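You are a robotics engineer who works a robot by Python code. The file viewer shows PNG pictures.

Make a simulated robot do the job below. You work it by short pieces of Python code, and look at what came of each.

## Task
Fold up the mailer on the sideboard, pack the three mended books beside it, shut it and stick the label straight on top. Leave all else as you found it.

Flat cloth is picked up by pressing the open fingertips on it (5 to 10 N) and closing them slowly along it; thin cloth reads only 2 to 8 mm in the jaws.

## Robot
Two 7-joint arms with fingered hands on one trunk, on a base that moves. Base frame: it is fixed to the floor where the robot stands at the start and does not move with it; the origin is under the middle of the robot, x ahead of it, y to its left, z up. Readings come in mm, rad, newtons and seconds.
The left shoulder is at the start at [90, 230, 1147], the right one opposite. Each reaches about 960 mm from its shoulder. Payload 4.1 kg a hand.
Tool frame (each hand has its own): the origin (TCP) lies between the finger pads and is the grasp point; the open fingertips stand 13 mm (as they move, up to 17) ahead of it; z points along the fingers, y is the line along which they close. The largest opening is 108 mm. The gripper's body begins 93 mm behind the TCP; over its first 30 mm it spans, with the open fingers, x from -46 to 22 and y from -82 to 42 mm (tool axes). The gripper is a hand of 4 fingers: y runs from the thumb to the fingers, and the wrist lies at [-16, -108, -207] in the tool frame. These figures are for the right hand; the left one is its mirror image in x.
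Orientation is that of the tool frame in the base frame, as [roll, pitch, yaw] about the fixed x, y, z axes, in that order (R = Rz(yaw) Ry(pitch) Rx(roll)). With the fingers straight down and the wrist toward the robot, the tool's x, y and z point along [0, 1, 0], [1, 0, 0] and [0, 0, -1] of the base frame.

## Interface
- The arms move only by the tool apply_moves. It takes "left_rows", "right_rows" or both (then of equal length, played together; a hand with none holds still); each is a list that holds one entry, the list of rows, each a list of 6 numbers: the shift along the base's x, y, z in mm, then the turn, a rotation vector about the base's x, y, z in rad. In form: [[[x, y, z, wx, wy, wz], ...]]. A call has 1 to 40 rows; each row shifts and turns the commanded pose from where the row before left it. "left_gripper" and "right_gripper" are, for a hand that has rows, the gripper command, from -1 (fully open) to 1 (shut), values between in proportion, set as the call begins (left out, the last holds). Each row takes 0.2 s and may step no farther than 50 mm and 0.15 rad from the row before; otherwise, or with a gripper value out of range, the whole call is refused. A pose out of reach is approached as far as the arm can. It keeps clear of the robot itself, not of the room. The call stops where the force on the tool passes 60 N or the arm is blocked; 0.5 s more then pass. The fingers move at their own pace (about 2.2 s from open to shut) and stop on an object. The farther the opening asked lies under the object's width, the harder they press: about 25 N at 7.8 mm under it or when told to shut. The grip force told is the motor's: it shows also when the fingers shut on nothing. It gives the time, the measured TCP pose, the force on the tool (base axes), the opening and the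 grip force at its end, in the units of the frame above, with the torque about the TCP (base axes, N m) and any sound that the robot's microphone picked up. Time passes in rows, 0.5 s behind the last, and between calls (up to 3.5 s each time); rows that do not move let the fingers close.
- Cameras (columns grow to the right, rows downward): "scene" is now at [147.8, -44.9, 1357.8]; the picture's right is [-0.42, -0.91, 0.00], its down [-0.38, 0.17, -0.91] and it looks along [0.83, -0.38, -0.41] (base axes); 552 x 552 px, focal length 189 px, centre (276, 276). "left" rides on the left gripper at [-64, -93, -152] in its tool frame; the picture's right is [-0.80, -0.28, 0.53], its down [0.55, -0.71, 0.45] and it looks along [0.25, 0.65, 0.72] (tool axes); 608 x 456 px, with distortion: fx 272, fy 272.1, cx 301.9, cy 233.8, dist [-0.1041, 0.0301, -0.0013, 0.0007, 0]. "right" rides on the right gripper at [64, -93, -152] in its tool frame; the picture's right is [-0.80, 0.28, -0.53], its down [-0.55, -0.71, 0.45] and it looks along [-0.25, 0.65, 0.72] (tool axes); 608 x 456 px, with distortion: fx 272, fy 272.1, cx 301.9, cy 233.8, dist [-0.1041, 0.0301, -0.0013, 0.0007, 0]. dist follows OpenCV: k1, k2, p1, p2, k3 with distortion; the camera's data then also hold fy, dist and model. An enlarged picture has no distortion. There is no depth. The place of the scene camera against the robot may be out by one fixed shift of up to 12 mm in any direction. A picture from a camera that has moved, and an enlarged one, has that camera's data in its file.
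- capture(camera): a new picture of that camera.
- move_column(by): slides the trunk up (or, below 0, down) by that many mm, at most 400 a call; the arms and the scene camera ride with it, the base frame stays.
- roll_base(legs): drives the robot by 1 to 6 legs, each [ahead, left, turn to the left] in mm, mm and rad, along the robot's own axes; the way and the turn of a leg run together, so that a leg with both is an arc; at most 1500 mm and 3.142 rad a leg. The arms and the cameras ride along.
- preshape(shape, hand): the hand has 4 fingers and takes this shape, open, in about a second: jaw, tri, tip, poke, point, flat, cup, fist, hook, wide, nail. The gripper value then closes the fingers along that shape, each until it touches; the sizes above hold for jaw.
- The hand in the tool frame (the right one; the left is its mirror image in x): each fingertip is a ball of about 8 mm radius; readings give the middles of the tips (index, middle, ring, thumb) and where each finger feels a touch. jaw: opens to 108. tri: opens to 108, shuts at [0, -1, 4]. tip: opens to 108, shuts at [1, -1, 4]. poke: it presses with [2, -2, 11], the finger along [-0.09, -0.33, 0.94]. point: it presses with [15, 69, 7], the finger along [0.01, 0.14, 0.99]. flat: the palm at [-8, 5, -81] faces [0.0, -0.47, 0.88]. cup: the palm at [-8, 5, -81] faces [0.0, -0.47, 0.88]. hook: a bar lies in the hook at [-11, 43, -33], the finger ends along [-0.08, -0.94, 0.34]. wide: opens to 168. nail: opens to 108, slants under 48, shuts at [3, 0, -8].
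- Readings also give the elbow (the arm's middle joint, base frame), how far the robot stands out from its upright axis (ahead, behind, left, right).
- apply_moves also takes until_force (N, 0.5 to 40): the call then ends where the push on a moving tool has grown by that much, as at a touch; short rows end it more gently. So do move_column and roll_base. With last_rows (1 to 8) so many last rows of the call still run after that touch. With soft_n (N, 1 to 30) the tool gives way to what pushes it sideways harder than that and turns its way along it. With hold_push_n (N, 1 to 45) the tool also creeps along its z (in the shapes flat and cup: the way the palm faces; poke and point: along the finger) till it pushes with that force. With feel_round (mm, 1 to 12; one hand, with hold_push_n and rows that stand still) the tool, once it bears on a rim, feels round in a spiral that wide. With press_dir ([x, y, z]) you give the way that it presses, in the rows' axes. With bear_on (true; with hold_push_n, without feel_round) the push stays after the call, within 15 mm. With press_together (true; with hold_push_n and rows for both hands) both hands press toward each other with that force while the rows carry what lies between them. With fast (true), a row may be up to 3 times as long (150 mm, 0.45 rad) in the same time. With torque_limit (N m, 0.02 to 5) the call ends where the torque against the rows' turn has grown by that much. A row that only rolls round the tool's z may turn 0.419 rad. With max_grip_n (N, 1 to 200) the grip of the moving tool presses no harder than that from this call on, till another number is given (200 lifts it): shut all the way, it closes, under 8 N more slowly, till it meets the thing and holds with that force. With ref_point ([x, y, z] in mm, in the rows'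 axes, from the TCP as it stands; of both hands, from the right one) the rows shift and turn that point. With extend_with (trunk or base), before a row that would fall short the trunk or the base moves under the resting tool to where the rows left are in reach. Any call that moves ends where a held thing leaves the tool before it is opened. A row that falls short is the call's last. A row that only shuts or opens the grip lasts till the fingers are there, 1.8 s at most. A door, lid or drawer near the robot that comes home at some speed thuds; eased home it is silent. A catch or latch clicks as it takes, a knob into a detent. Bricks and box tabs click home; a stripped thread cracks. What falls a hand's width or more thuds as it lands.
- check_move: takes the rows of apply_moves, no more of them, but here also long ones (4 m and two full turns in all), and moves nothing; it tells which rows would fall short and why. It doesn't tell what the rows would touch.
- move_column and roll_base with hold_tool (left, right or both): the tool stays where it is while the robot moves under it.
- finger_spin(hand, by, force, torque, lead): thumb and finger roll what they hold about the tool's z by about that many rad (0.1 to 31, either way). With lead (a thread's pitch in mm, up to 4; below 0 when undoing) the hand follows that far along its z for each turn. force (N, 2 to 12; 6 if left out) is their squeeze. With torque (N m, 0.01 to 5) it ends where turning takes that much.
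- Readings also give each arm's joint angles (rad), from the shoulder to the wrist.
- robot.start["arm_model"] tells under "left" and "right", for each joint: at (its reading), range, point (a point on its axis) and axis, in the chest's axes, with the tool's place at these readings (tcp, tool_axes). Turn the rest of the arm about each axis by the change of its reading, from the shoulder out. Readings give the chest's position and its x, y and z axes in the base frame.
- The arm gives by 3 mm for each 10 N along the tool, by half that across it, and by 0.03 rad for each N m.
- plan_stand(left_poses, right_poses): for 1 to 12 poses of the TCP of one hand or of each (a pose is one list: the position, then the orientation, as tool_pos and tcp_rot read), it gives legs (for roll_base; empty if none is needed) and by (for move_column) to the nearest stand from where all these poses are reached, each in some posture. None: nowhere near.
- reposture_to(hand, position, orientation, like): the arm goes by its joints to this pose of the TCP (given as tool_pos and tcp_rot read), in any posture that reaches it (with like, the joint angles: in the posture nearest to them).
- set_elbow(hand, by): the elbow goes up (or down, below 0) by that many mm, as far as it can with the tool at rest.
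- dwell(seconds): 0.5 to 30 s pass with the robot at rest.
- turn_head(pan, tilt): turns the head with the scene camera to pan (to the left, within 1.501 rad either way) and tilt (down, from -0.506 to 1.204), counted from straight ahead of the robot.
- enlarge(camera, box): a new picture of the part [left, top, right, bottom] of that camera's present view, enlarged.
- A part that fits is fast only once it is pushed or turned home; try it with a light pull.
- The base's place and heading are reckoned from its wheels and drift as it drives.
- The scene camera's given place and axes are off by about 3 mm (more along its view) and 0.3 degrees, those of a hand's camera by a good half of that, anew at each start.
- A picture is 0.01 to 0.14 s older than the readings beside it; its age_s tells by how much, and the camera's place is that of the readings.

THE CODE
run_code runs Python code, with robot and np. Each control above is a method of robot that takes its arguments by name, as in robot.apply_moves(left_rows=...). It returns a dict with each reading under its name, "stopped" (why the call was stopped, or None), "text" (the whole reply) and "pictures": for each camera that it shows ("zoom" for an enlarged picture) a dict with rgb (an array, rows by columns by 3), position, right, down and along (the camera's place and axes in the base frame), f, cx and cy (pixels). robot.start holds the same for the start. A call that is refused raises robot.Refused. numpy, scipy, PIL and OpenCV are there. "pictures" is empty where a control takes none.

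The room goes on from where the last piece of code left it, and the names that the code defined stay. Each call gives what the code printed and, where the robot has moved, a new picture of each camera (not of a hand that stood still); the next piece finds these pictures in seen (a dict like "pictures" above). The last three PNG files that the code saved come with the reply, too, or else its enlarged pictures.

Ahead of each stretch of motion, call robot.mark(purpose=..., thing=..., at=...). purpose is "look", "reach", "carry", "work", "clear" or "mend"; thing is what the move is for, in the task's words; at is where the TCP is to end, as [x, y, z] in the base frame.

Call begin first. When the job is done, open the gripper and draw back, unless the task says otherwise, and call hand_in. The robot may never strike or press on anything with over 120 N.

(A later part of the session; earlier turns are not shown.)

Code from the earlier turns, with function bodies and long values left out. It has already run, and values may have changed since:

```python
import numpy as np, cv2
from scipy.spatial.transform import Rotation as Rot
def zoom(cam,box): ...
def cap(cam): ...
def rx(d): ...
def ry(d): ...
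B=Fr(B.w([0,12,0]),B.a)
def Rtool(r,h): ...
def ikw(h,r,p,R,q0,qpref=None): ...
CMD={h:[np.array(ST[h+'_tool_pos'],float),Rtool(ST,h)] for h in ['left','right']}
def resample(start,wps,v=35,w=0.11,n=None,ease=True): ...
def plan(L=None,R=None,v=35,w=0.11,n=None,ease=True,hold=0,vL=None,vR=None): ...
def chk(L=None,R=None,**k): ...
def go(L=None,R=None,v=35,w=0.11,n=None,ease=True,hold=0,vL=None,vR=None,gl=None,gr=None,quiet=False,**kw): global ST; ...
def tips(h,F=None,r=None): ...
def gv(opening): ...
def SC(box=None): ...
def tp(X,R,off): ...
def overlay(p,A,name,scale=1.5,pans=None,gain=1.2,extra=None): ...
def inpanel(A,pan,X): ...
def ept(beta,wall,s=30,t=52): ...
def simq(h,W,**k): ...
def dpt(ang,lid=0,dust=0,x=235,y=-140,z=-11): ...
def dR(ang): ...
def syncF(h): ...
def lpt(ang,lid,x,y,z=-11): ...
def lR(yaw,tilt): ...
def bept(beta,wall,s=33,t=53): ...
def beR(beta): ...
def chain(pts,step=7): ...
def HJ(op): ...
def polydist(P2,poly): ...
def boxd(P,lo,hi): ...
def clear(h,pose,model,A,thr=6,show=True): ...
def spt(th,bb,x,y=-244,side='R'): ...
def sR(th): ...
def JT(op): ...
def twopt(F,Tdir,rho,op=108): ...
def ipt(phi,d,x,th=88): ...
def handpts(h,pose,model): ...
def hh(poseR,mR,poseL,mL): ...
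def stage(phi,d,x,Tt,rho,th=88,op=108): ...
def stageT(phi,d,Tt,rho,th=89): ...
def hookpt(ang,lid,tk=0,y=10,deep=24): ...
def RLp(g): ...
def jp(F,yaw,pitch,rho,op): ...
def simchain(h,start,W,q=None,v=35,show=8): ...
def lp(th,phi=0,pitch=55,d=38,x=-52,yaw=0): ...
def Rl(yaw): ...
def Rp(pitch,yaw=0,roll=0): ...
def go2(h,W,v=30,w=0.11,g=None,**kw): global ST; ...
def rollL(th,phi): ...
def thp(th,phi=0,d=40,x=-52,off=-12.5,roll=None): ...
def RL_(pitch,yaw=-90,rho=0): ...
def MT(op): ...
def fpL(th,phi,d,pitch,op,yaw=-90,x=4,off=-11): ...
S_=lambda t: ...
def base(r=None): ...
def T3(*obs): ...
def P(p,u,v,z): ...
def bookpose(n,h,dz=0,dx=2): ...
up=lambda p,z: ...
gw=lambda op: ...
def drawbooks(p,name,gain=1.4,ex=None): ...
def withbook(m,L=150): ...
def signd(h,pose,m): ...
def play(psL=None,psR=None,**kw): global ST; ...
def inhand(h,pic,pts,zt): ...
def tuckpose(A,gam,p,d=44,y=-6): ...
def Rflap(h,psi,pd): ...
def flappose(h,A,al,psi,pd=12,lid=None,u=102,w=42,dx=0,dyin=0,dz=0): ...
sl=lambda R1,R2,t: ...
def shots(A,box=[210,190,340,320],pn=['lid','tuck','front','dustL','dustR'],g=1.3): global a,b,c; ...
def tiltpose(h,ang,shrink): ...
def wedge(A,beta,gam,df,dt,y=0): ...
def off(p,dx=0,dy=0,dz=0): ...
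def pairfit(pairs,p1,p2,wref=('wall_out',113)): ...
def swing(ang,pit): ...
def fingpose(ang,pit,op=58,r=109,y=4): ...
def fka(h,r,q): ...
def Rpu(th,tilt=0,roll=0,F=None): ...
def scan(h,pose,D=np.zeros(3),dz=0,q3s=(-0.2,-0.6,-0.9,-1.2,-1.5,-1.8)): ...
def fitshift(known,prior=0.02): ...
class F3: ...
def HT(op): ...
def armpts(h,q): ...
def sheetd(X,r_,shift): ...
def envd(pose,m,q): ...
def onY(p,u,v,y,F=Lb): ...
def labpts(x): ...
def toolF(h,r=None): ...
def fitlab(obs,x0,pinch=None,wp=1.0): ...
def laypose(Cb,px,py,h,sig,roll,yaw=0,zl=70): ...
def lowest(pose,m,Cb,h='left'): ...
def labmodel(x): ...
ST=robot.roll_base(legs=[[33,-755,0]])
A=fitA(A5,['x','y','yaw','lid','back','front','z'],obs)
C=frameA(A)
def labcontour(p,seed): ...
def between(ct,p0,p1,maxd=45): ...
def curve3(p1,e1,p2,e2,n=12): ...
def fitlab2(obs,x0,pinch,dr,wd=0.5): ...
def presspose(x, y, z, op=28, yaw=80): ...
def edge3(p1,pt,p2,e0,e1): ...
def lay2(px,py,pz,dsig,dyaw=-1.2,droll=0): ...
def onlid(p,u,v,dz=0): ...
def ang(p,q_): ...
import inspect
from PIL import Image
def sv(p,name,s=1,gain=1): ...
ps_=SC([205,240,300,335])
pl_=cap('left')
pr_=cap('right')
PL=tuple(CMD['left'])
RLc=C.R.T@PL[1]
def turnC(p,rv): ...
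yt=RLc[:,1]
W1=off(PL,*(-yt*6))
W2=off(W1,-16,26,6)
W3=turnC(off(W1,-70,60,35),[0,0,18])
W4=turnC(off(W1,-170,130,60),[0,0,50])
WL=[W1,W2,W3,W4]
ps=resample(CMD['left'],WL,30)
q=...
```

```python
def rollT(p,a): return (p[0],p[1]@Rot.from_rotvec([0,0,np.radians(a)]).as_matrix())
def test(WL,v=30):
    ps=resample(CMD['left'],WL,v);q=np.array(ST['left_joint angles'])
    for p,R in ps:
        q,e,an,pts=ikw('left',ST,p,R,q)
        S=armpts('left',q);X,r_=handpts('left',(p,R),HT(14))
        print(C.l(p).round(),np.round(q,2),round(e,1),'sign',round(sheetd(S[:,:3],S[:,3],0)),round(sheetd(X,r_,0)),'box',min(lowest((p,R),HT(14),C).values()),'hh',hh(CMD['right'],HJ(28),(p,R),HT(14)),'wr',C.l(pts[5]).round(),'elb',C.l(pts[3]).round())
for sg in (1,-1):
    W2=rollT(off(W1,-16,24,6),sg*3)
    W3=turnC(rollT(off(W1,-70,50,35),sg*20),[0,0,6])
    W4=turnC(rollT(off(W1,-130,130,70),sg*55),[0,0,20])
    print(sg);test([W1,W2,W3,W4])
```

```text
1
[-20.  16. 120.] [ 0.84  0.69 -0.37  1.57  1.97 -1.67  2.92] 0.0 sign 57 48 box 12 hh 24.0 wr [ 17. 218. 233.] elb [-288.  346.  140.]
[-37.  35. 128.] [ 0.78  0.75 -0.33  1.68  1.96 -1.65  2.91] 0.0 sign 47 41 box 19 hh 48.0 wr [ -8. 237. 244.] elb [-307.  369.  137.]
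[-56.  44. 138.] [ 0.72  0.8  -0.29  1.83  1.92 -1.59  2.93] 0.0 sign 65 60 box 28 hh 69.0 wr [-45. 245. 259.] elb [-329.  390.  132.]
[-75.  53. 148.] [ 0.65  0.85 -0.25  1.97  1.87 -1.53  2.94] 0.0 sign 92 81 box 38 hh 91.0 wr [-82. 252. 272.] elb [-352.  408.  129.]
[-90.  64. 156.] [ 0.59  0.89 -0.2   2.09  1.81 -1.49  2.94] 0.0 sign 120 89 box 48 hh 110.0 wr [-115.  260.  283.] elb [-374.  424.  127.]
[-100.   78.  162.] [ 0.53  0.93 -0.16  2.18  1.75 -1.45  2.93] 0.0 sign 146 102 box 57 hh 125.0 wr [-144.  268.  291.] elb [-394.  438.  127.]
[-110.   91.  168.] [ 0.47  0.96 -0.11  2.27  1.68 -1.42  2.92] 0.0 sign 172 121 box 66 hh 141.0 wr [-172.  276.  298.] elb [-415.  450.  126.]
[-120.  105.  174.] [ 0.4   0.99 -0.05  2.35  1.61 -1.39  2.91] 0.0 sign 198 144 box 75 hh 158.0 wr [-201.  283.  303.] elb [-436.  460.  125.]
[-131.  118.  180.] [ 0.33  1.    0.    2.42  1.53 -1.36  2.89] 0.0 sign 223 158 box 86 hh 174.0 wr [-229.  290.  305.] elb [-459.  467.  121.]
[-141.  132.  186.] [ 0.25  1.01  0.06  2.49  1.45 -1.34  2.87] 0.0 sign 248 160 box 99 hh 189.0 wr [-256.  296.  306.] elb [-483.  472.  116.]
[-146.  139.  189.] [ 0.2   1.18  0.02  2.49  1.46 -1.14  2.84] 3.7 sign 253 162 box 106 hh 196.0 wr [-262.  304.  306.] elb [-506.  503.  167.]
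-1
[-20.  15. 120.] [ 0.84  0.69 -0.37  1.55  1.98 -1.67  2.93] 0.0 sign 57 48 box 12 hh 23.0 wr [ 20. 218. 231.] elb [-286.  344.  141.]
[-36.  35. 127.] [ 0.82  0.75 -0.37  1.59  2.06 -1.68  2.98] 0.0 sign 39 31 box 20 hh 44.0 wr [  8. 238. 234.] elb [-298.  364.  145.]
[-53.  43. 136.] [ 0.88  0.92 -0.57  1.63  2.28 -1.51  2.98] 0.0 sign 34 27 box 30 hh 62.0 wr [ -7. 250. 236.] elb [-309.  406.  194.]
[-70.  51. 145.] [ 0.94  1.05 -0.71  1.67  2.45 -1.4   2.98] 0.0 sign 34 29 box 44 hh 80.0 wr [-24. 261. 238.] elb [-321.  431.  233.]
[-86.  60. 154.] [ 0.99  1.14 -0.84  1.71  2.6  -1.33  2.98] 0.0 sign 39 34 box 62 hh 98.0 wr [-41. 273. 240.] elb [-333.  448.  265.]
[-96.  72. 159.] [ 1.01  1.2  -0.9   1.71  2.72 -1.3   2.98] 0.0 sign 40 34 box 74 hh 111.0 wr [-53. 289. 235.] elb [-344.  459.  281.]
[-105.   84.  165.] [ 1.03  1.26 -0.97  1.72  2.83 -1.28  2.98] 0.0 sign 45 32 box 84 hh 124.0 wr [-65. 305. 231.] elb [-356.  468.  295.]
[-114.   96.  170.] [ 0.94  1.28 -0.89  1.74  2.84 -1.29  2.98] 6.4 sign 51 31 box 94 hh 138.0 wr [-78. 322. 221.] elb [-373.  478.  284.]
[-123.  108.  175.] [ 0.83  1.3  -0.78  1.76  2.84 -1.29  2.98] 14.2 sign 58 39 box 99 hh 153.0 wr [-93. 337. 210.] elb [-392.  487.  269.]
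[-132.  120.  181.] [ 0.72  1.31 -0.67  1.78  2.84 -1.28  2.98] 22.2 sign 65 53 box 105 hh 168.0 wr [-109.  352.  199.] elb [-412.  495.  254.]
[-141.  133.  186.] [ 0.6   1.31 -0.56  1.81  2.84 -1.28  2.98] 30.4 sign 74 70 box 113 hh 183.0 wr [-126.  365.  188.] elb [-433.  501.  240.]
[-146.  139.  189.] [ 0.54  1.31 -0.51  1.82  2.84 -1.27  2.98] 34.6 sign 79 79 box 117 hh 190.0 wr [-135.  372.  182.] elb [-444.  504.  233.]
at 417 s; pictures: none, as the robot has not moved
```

```python
Rpress=C.R@rx(2.5)@ry(-4)@C.R.T@Rp(0,82)
def lidz(x): return 66.5+(x+72)*(71.7-66.5)/152
def pp(x,y,h):  # midway between thumb and index/middle, h = pad height over lid
    return tp(C.w([x,y,lidz(x)+8+h]),Rpress,[-0.5,0,4])
def showtips(p,T=np.array([[9,13,4],[-10,13,4],[-28,14,0],[0.3,-13,3.3]])):
    Q=C.l(T@p[1].T+p[0]);return np.c_[Q[:,:2],Q[:,2]-8-lidz(Q[:,0])].round(1)
P1=pp(43,-35,7)
print(showtips(P1), hh(P1,HJ(10),CMD['left'],HT(0)))
robot.mark(purpose='work',thing='label',at=[float(v) for v in pp(43,-35,0)[0]])
r=go(R=[P1],n=3,gr=gv(10))
print(tips('right',C))
r=go(R=[pp(43,-35,-5)],n=6,ease=False,until_force=8)
print(r['stopped'],r.get('right_touch'));Q=tips('right',C);print(np.c_[Q[:,:2],Q[:,2]-8-lidz(Q[:,0])])
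```

```text
[[ 35.4 -20.8   7.3]
 [ 54.2 -23.5   7.9]
 [ 71.8 -25.2  12.5]
 [ 40.4 -47.8   7.1]] 28.0
t 418.3 stopped: None
right pos [ -3.9 -62.6  90.3] F [ 0.3 -0.1 -0.1] open 13.6 grip 9.5 jaw q [1.201, 0.482, -0.853, 1.503, 1.401, -1.194, -0.346] elb [-259. -423.  217.]
  > left_touch: [[-2.1, -2.4, 3.3], -, -, [-0.9, -1.9, 3.4]]
  > right joints allow a turn about the tool's z of: [2.094, -1.047]
   err right [-0.6  -0.3   0.91] 0.3
[[ 35.11 -23.73  87.28]
 [ 52.42 -24.61  88.5 ]
 [ 70.11 -27.39  92.08]
 [ 39.28 -46.15  87.09]]
t 420.0 stopped: stopped in row 6 (right hand): the force on the tool changed by as much as was asked; the commanded pose now lies on the row's line, as far along as the tool got
right pos [ -4.  -63.2  85.6] F [0.  0.7 4.6] open 9.8 grip 0.1 jaw q [1.196, 0.476, -0.855, 1.496, 1.398, -1.19, -0.353] elb [-259. -425.  213.]
  > left_touch: [[-2.2, -1.9, 4.3], -, -, [-1.1, -1.7, 2.4]]
  > right_touch: [-, -, -, [4.1, -17.2, 13.1]]
  > right joints allow a turn about the tool's z of: [2.094, -1.047]
  > stopped in row 6 (right hand): the force on the tool changed by as much as was asked; the commanded pose now lies on the row's line, as far along as the tool got
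   err right [-0.7  -0.9   8.21] 0.3
stopped in row 6 (right hand): the force on the tool changed by as much as was asked; the commanded pose now lies on the row's line, as far along as the tool got [None, None, None, [4.1, -17.2, 13.1]]
[[ 34.78 -21.62   3.42]
 [ 52.89 -25.07   4.57]
 [ 70.03 -27.99   8.02]
 [ 40.34 -49.52   3.62]]
at 420 s; pictures: scene, right
```

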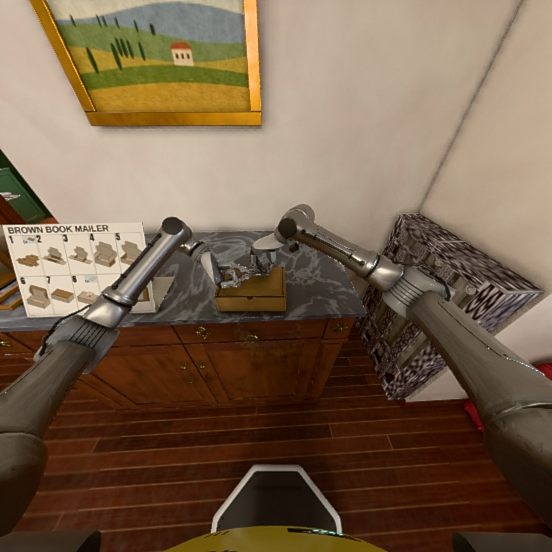

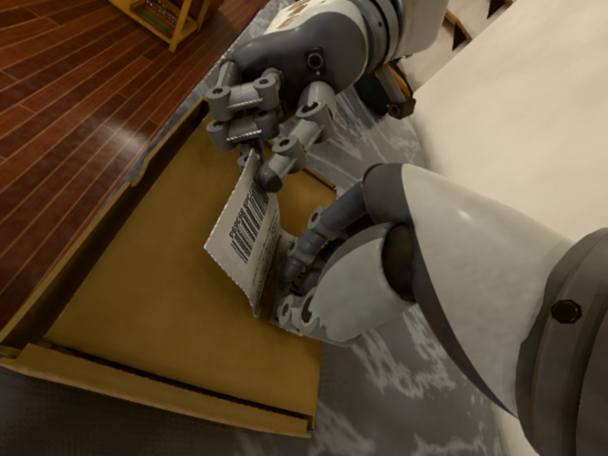

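```python
Rpress=C.R@rx(0.3)@ry(-2.5)@C.R.T@Rp(0,82)
cur=C.l(CMD['right'][0]);print(cur, C.l(ST['right_tool_pos']))
r=go(R=[(CMD['right'][0]+[0,0,-2.2],Rpress)],n=2,ease=False,hold=1)
print(r['stopped'],r.get('right_touch'),r['right_contact_force']);Q=tips('right',C);print(np.c_[Q[:,:2],Q[:,2]-8-lidz(Q[:,0])])
W2=rollT(off(W1,-16,24,6),3)
W3=turnC(rollT(off(W1,-62,52,35),20),[0,0,4])
W4=turnC(rollT(off(W1,-95,125,85),55),[0,0,10])
test([W1,W2,W3,W4]);chk(L=[W1,W2,W3,W4],v=30)
```

```text
[ 41.54 -36.02  85.6 ] [ 41.54 -36.02  85.6 ]
t 421.1 stopped: None
right pos [ -4.5 -63.8  84.8] F [0.2 0.7 4.5] open 10.2 grip 0.1 jaw q [1.22, 0.463, -0.866, 1.459, 1.417, -1.227, -0.349] elb [-255. -416.  220.]
  > left_touch: [[-1.9, -2.1, 4.2], -, -, [-1.9, -1.6, 3.1]]
  > right_touch: [[9.9, 13.6, 12.9], -, -, [4.1, -17.0, 12.9]]
  > right joints allow a turn about the tool's z of: [3.142, -0.873]
   err right [-0.5  -0.57  1.4 ] 0.3
None [[9.9, 13.6, 12.9], None, None, [4.1, -17.0, 12.9]] [0.0, 0.7, 4.5]
[[ 34.22 -23.15   2.59]
 [ 52.31 -25.73   3.07]
 [ 69.57 -28.53   6.04]
 [ 39.74 -50.21   3.33]]
[-20.  15. 120.] [ 0.84  0.69 -0.37  1.56  1.97 -1.67  2.92] 0.0 sign 58 49 box 12 hh 26.0 wr [ 17. 217. 233.] elb [-288.  345.  140.]
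[-36.  35. 127.] [ 0.79  0.75 -0.34  1.66  1.97 -1.65  2.9 ] 0.0 sign 46 40 box 18 hh 48.0 wr [ -5. 236. 243.] elb [-305.  367.  138.]
[-52.  45. 137.] [ 0.73  0.79 -0.3   1.79  1.93 -1.6   2.9 ] 0.0 sign 59 54 box 28 hh 67.0 wr [-36. 245. 258.] elb [-325.  386.  135.]
[-68.  54. 147.] [ 0.68  0.84 -0.26  1.92  1.89 -1.56  2.9 ] 0.0 sign 81 77 box 37 hh 86.0 wr [-68. 253. 271.] elb [-344.  403.  132.]
[-80.  65. 157.] [ 0.63  0.88 -0.21  2.01  1.84 -1.52  2.88] 0.0 sign 103 80 box 46 hh 103.0 wr [-95. 262. 283.] elb [-362.  418.  131.]
[-85.  78. 165.] [ 0.59  0.91 -0.18  2.08  1.8  -1.5   2.84] 0.0 sign 122 87 box 55 hh 116.0 wr [-115.  272.  293.] elb [-376.  429.  132.]
[-91.  90. 174.] [ 0.55  0.94 -0.13  2.14  1.75 -1.47  2.8 ] 0.0 sign 141 98 box 65 hh 130.0 wr [-136.  281.  302.] elb [-390.  439.  133.]
[-97. 103. 182.] [ 0.51  0.96 -0.09  2.2   1.71 -1.45  2.75] 0.0 sign 161 114 box 75 hh 143.0 wr [-156.  290.  309.] elb [-405.  448.  133.]
[-102.  115.  191.] [ 0.46  0.98 -0.04  2.25  1.66 -1.42  2.71] 0.0 sign 181 132 box 85 hh 155.0 wr [-176.  299.  315.] elb [-421.  456.  132.]
[-108.  127.  199.] [ 0.41  0.99  0.02  2.3   1.62 -1.39  2.66] 0.0 sign 200 135 box 98 hh 167.0 wr [-195.  309.  319.] elb [-437.  463.  129.]
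[-111.  134.  204.] [ 0.38  1.    0.04  2.32  1.59 -1.38  2.63] 0.0 sign 209 134 box 104 hh 173.0 wr [-205.  313.  321.] elb [-446.  465.  128.]
11 rows; every row is in reach
left fingertips at the last pose, as now bent (base frame): [[537.0, -175.0, 1214.0], [493.0, -129.0, 1223.0], [474.0, -131.0, 1221.0], [533.0, -177.0, 1226.0]]
at 421 s; pictures: scene
```

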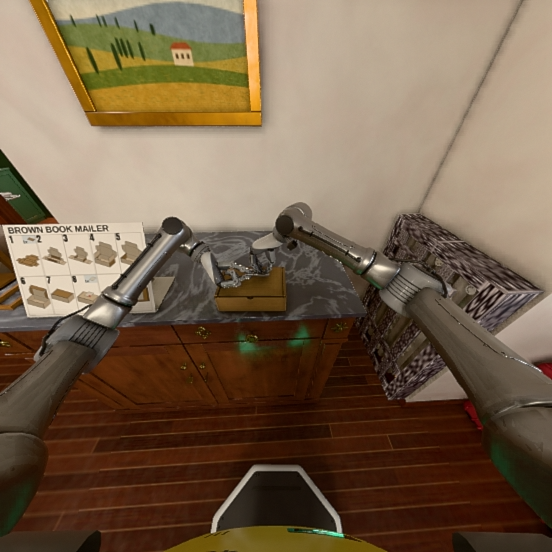

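```python
robot.mark(purpose='clear',thing='label',at=[float(v) for v in W4[0]])
ps=resample(CMD['left'],[W1],n=2,ease=False)+resample(W1,[W2],n=3,ease=False)
r=play(psL=ps,left_gripper=gv(14))
print(r['stopped'],r.get('left_touch'),r.get('right_touch'),r['right_contact_force'])
sv(SC([205,240,300,335]),'s.png',1.5);sv(cap('right'),'r.png',1.5)
```

```text
t 422.6 stopped: None
left pos [-76.9   8.4 125.3] F [-0.3  0.2 -0.7] open 16.0 grip 0.1 tip q [0.82, 0.782, -0.401, 1.634, 2.016, -1.618, 2.885] elb [-343.  350.  158.]
  > right_touch: [-, -, -, [4.4, -18.7, 13.3]]
  > left joints allow a turn about the tool's z of: [6.283, -0.698]
None None [None, None, None, [4.4, -18.7, 13.3]] [0.1, -1.6, 5.3]
at 423 s; pictures: scene, left, s.png, r.png
```

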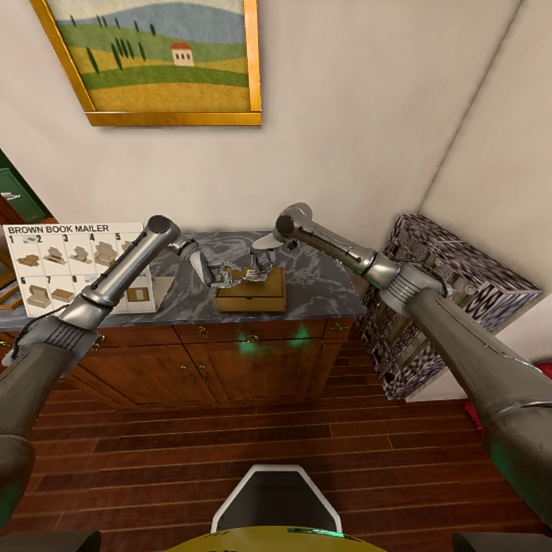

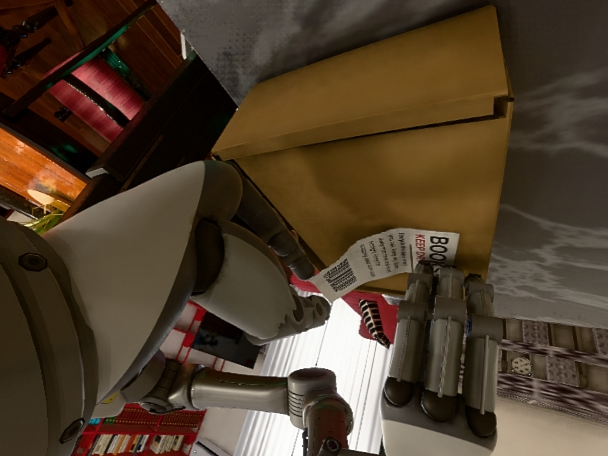

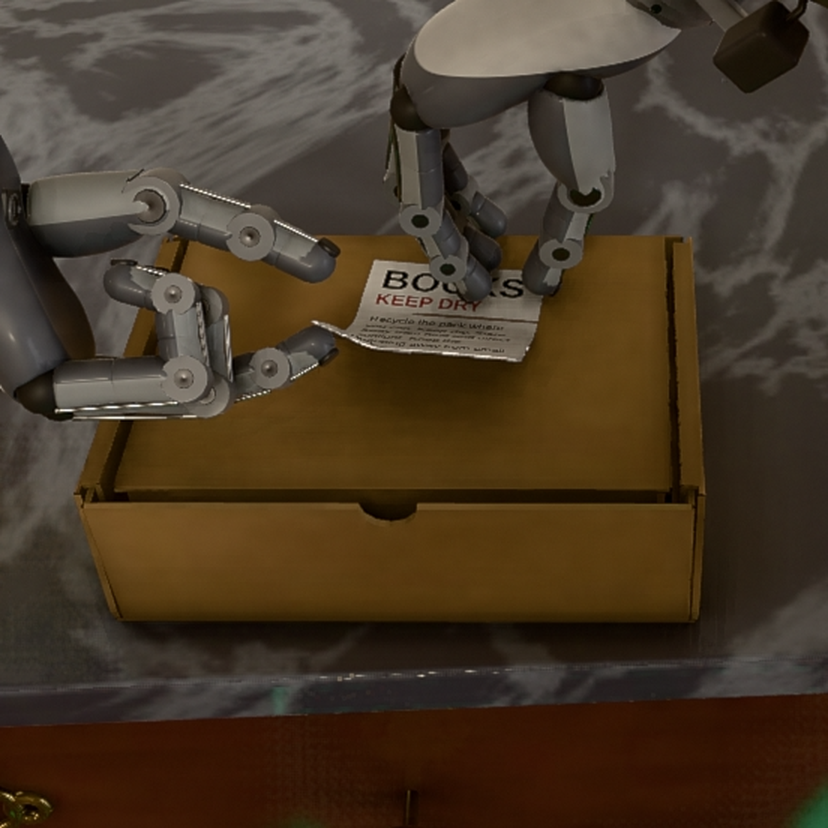

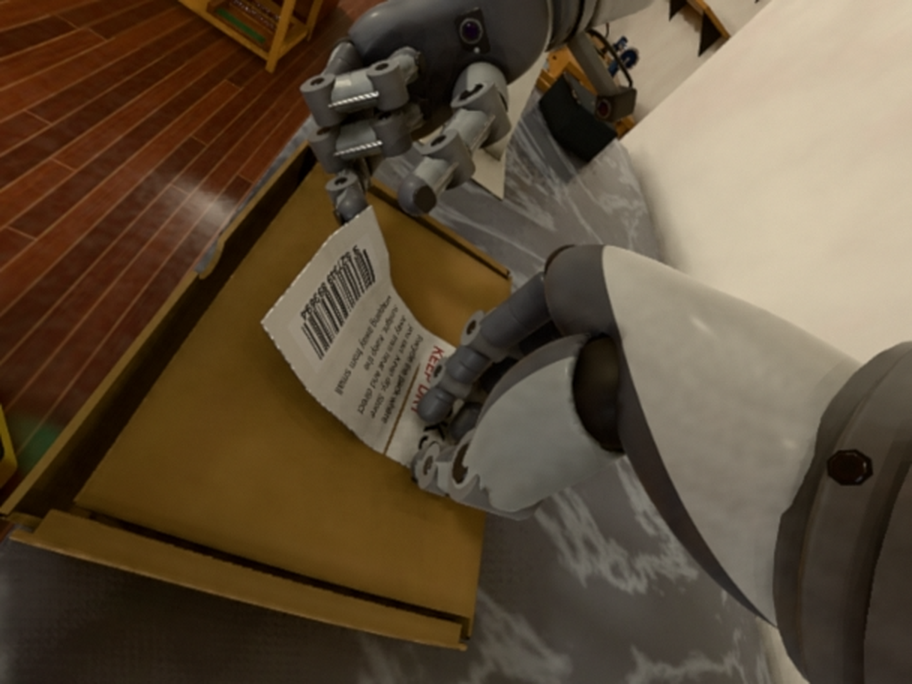

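```python
pz=SC([232,258,278,304]);sv(pz,'s.png',1.5,1.3)
pl2=zoom('left',[280,190,480,340]);sv(pl2,'l.png',1.5)
pr2=zoom('right',[160,110,360,330]);sv(pr2,'r.png',1.5,1.3)
print(tips('left',C),tips('right',C))
```

```text
[[-41.67  30.08 112.36]
 [-41.67  85.14 138.77]
 [-54.52  90.35 152.96]
 [-22.77  30.82 137.35]] [[ 33.   -23.72  80.52]
 [ 51.09 -26.3   81.62]
 [ 68.35 -29.09  85.18]
 [ 37.79 -50.04  79.52]]
at 423 s; pictures: s.png, l.png, r.png
```

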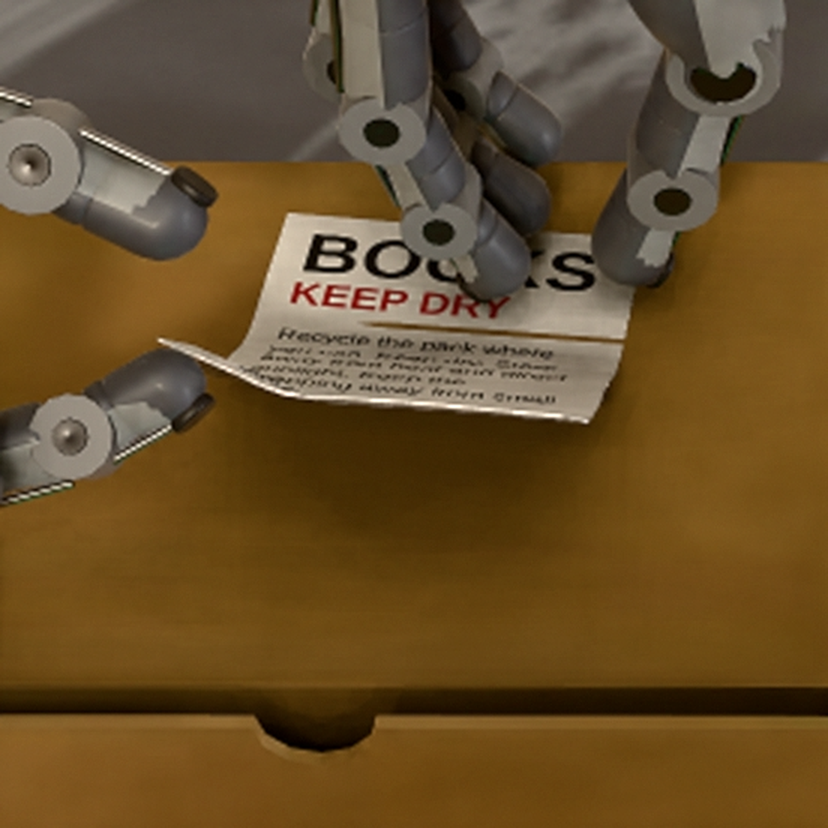

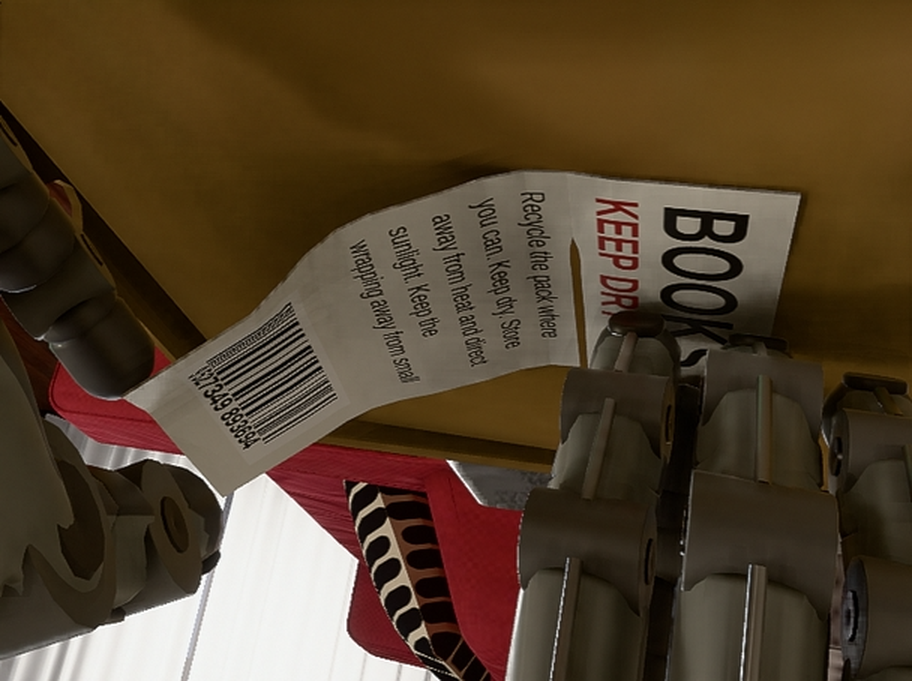

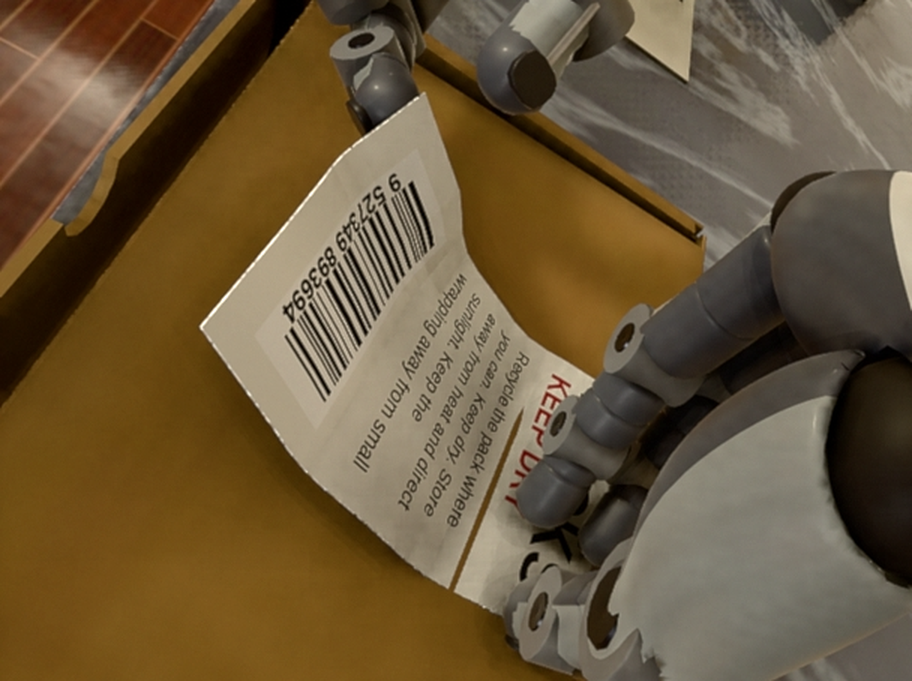

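```python
for n,(u,v) in dict(farleft=(288,213),far_mid1=(400,221),far_mid2=(590,235),right_a=(636,290),right_b=(628,340),left_b=(262,300),line_l=(365,324),line_r=(628,341),lidback_l=(20,163),lidback_r=(810,161),lidfront_l=(10,686),lidfront_r=(820,688)).items():
    print(n,onlid(pz,u,v).round(1))
for n,(u,v) in dict(farleft=(800,193),left_a=(575,174),line_l=(573,240),line_r=(586,366),far_mid=(772,335)).items():
    print('L',n,onlid(pl2,u,v).round(1))
for n,(u,v) in dict(line_l=(523,410),line_r=(452,590),right_a=(500,614),left_a=(560,361),left_b=(592,377)).items():
    print('R',n,onlid(pr2,u,v).round(1))
print(ST['text'])
```

```text
farleft [59.3 22.9 71. ]
far_mid1 [56.9 -1.1 70.9]
far_mid2 [ 52.6 -41.5  70.8]
right_a [ 35.3 -51.9  70.2]
right_b [ 19.9 -50.9  69.7]
left_b [31.6 25.1 70.1]
line_l [24.4  3.1 69.9]
line_r [ 19.6 -50.9  69.7]
lidback_l [75.5 82.7 71.6]
lidback_r [ 77.5 -87.8  71.6]
lidfront_l [-74.6  58.3  66.6]
lidfront_r [-74.1 -90.   66.6]
L farleft [59.7 23.2 71. ]
L left_a [29.5 26.3 70. ]
L line_l [26.3  5.2 69.9]
L line_r [ 21.7 -47.3  69.8]
L far_mid [ 55.4 -24.5  70.9]
R line_l [24.7  2.6 69.9]
R line_r [ 19.6 -50.8  69.7]
R right_a [ 32.3 -51.8  70.1]
R left_a [31.7 24.1 70.1]
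R left_b [42.6 24.6 70.5]
t: 422.6
left_tool_pos: [637.3, -244.4, 1139.3]
left_tcp_rot: [-1.681, -0.626, -2.692]
left_contact_force: [-0.3, 0.1, -0.7]
left_wrist_torque: [0.03, 0.02, 0.03]
left_opening: 16.0
left_grasp_force: 0.1
left_shape: tip
left_fingertips: [[0.2, 15.7, 4.6], [9.1, -4.3, -52.4], [27.1, -8.0, -59.9], [-0.4, -15.6, 3.2]]
left_joint angles: [0.82, 0.782, -0.401, 1.634, 2.016, -1.618, 2.885]
left_elbow: [277.6, -3.5, 1171.7]
right_tool_pos: [727.7, -291.1, 1098.6]
right_tcp_rot: [3.129, 0.038, -2.981]
right_contact_force: [0.1, -1.6, 5.3]
right_wrist_torque: [-0.11, -0.01, 0.02]
right_opening: 8.7
right_grasp_force: 0.0
right_shape: jaw
right_fingertips: [[8.8, 12.3, 3.9], [-9.5, 12.3, 3.5], [-27.1, 12.0, 0.6], [0.4, -13.1, 4.9]]
right_touch: [-, -, -, [4.4, -18.7, 13.3]]
right_joint angles: [1.22, 0.463, -0.864, 1.459, 1.419, -1.227, -0.351]
right_elbow: [600.3, -705.0, 1233.7]
left joints allow a turn about the tool's z of: [6.283, -0.698]
trunk travel left (down, up): [-823.0, 117.0]
robot x, y, heading: [75.9, -548.3, 0.311]
stands out: [753.0, 289.0, 546.0, 383.0]
chest position: [79.3, -547.2, 1315.7]
chest axes: [[0.953, 0.3029, -0.0043], [-0.3029, 0.953, -0.001], [0.0038, 0.0023, 1.0]]
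head pan, tilt: [0.0, 0.7]
at 423 s; pictures: none, as the robot has not moved
```

```python
for n,obs in dict(nearleft=[(pz,160,342),(pl2,125,398),(pr2,425,93)],nearright=[(pl2,226,494),(pr2,201,327)],farleft=[(pz,288,213),(pl2,800,193)],near13=[(pr2,333,162),(pl2,160,422)]).items():
    X,e=T3(*obs);print(n,C.l(X).round(1),e)
ps_=SC([205,240,300,335]);overlay(ps_,A,'s.png')
pl3=zoom('left',[280,250,350,320]);sv(pl3,'l.png',1.5,1.5)
pr3=zoom('right',[205,110,295,180]);sv(pr3,'r.png',1.5,1.3)
print(A)
```

```text
nearleft [-36.   30.3 116.9] [0.3, 0.9, 0.7]
nearright [-49.1 -43.9 109.4] [1.1, 1.1]
farleft [59.7 23.  70.8] [0.1, 0.1]
near13 [-44.5   2.4 111.1] [1.4, 1.4]
{'x': -44.9, 'y': -26.5, 'yaw': -1.0, 'z': -1.5, 'pitch': 0, 'back': 90.4, 'front': 85.0, 'lid': 92.3, 'dustR': 88, 'tuck': 78, 'earFR': 90, 'earBR': 90, 'outR': 90, 'stripR': 70, 'inR': 110, 'earFL': 90, 'earBL': 89, 'dustL': 88, 'roll': 0, 'outL': 90, 'stripL': 70, 'inL': 110}
at 423 s; pictures: s.png, l.png, r.png
```

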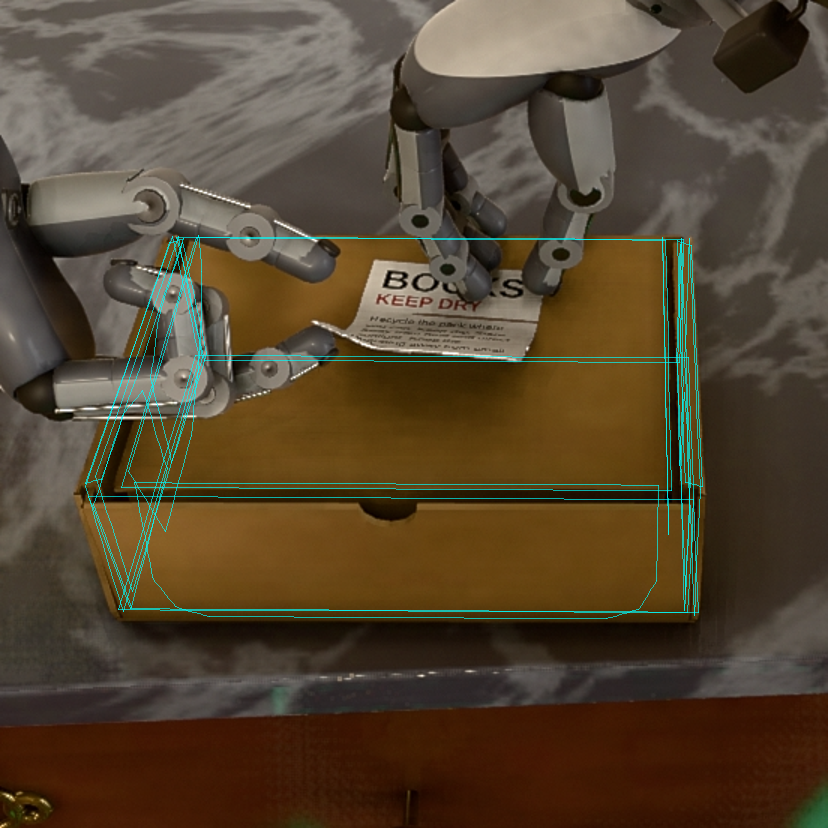

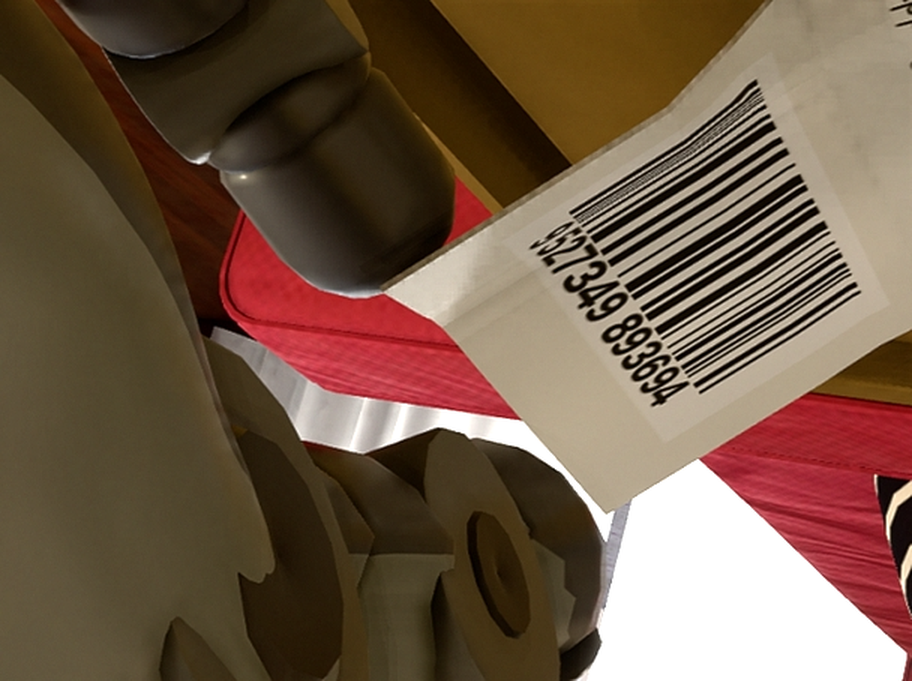

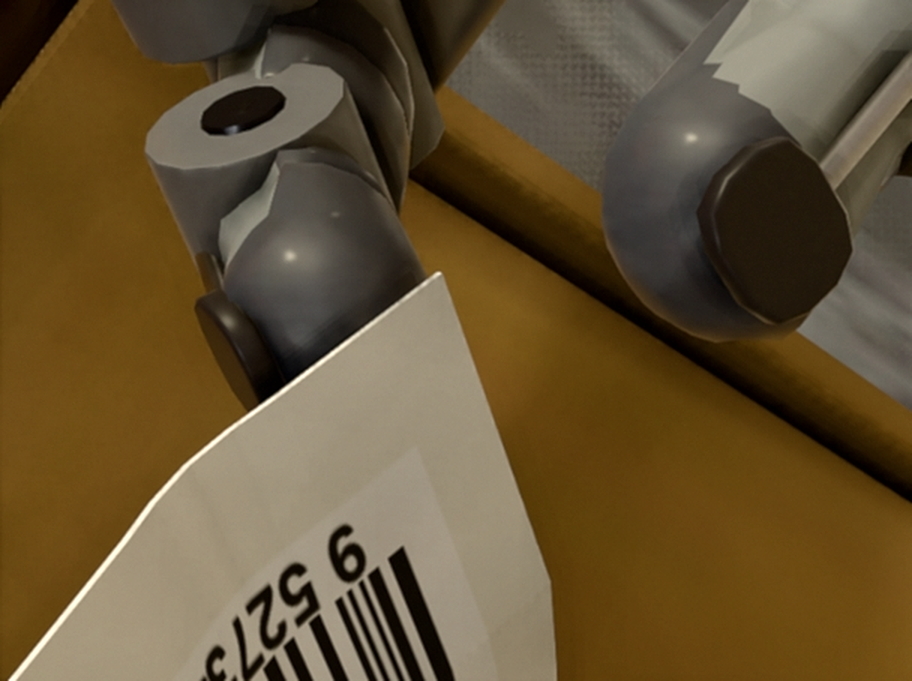

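```python
pts={}
for n,obs in dict(corner=[(pz,160,342),(pl3,383,289),(pr3,439,272)],left23=[(pl3,668,108),(pr3,550,580),(pz,230,358)],near13=[(pl3,445,327),(pr3,180,470),(pz,290,392)],
                  left23b=[(pl2,328,236),(pr2,468,255)]).items():
    X,e=T3(*obs);pts[n]=C.l(X);print(n,C.l(X).round(1),e)
a=pts['left23']-pts['corner'];b=pts['near13']-pts['corner'];nrm=np.cross(b,a);nrm/=np.linalg.norm(nrm)
print(a,np.linalg.norm(a),b,np.linalg.norm(b),nrm)
print('tool axes in C\n',C.R.T@Rtool(ST,'left'))
print(C.l(ST['left_tool_pos']),C.l(CMD['left'][0]))
t=np.array(ST['right_touch'][3]);print('thumb touch',C.l(Rtool(ST,'right')@t+ST['right_tool_pos']))
pz2=SC([255,264,275,284]);sv(pz2,'s.png',1.5,1.5)
pr4=zoom('right',[230,250,330,345]);sv(pr4,'r.png',1.5,1.5)
pl4=zoom('left',[380,215,480,295]);sv(pl4,'l.png',1.5,1.5)
```

```text
corner [-36.3  30.3 116.9] [0.2, 0.7, 0.7]
left23 [-19.   24.7  99.3] [1.5, 3.2, 2.9]
near13 [-44.    6.2 111.1] [0.8, 0.9, 0.6]
left23b [-7.3 28.  83.7] [0.2, 0.2]
[ 17.3   -5.65 -17.57] 25.2993962450984 [ -7.74 -24.13  -5.87] 26.011829713243568 [ 0.6  -0.37  0.71]
tool axes in C
 [[-0.8  -0.59  0.08]
 [-0.12  0.02 -0.99]
 [ 0.59 -0.81 -0.09]]
[-32.6   34.31 125.3 ] [-31.71  32.59 124.63]
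thumb touch [ 33.37 -54.96  70.91]
at 423 s; pictures: s.png, r.png, l.png
```

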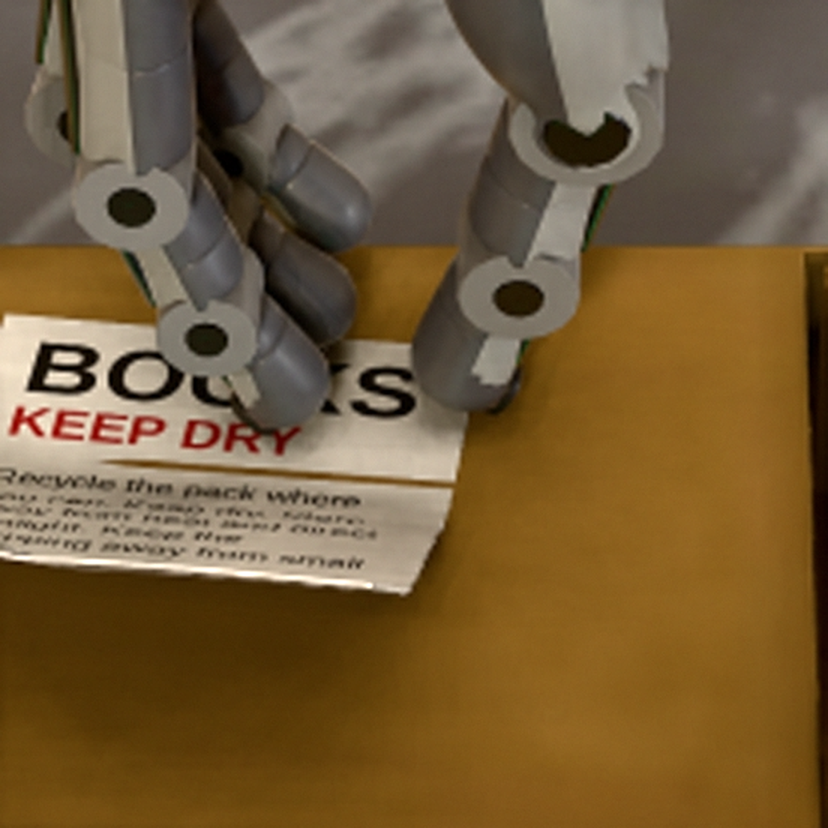

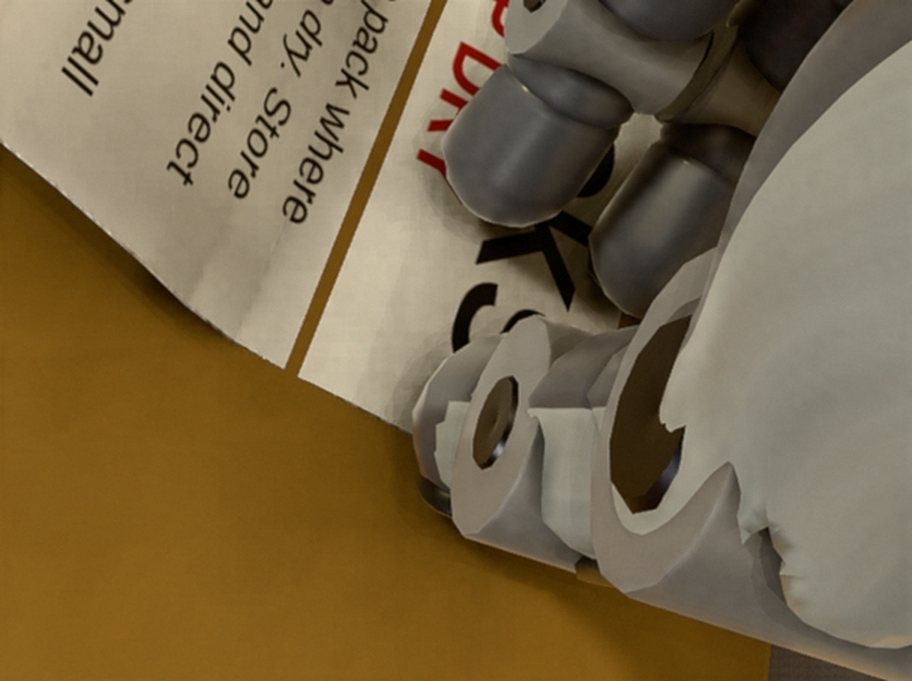

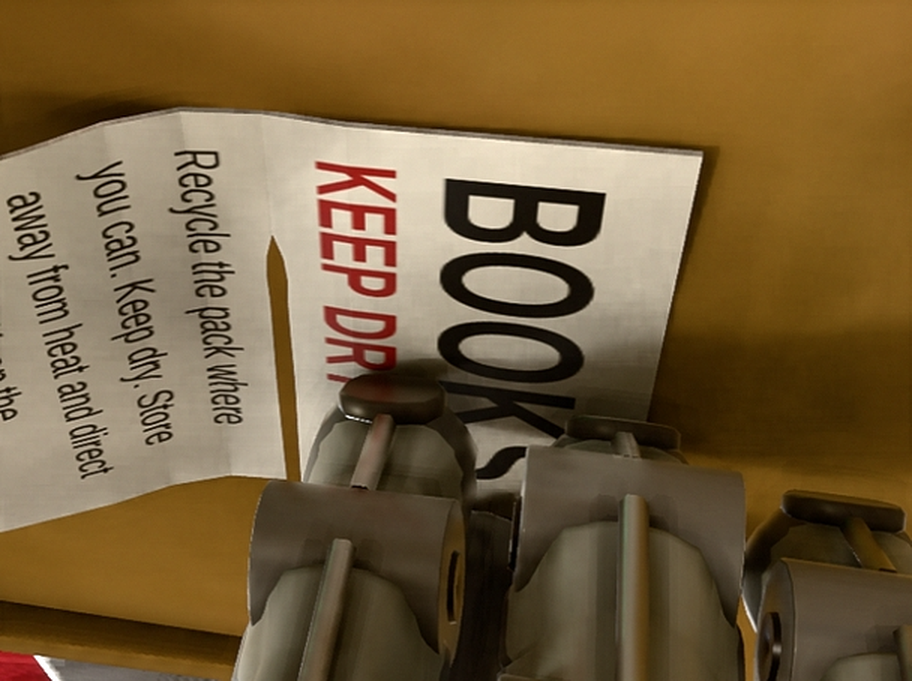

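```python
Wq=off(tuple(CMD['left']),11,-11.5,-2.5)
print(lowest(Wq,HT(16),C),hh(CMD['right'],HJ(10),Wq,HT(16)))
robot.mark(purpose='mend',thing='label',at=[float(v) for v in Wq[0]])
r=go(L=[off(tuple(CMD['left']),4,-7,-1),Wq],n=4,ease=False)
print(tips('left',C))
pz=SC([232,258,278,304]);sv(pz,'s.png',1.5,1.3)
pl2=zoom('left',[280,190,480,340]);sv(pl2,'l.png',1.5)
pr2=zoom('right',[160,110,360,330]);sv(pr2,'r.png',1.5,1.3)
```

```text
{'index': 14, 'middle': 22, 'ring': 37, 'thumb': 54, 'palm': 29, 'side': 52, 'cam': 111, 'camb': 98} 29.0
t 424.1 stopped: None
left pos [-65.4  -3.8 122.3] F [-0.1 -0.2 -0.2] open 15.0 grip 0.0 tip q [0.848, 0.75, -0.421, 1.593, 1.998, -1.616, 2.878] elb [-335.  337.  154.]
  > right_touch: [[9.8, 12.2, 12.0], -, -, -]
  > left joints allow a turn about the tool's z of: [6.283, -0.698]
   err left [-0.2   1.21  0.17] 0.3
[[-28.45  18.79 109.47]
 [-30.45  71.8  135.66]
 [-43.43  78.07 149.37]
 [-11.11  18.82 134.34]]
at 424 s; pictures: scene, left, s.png, l.png, r.png
```

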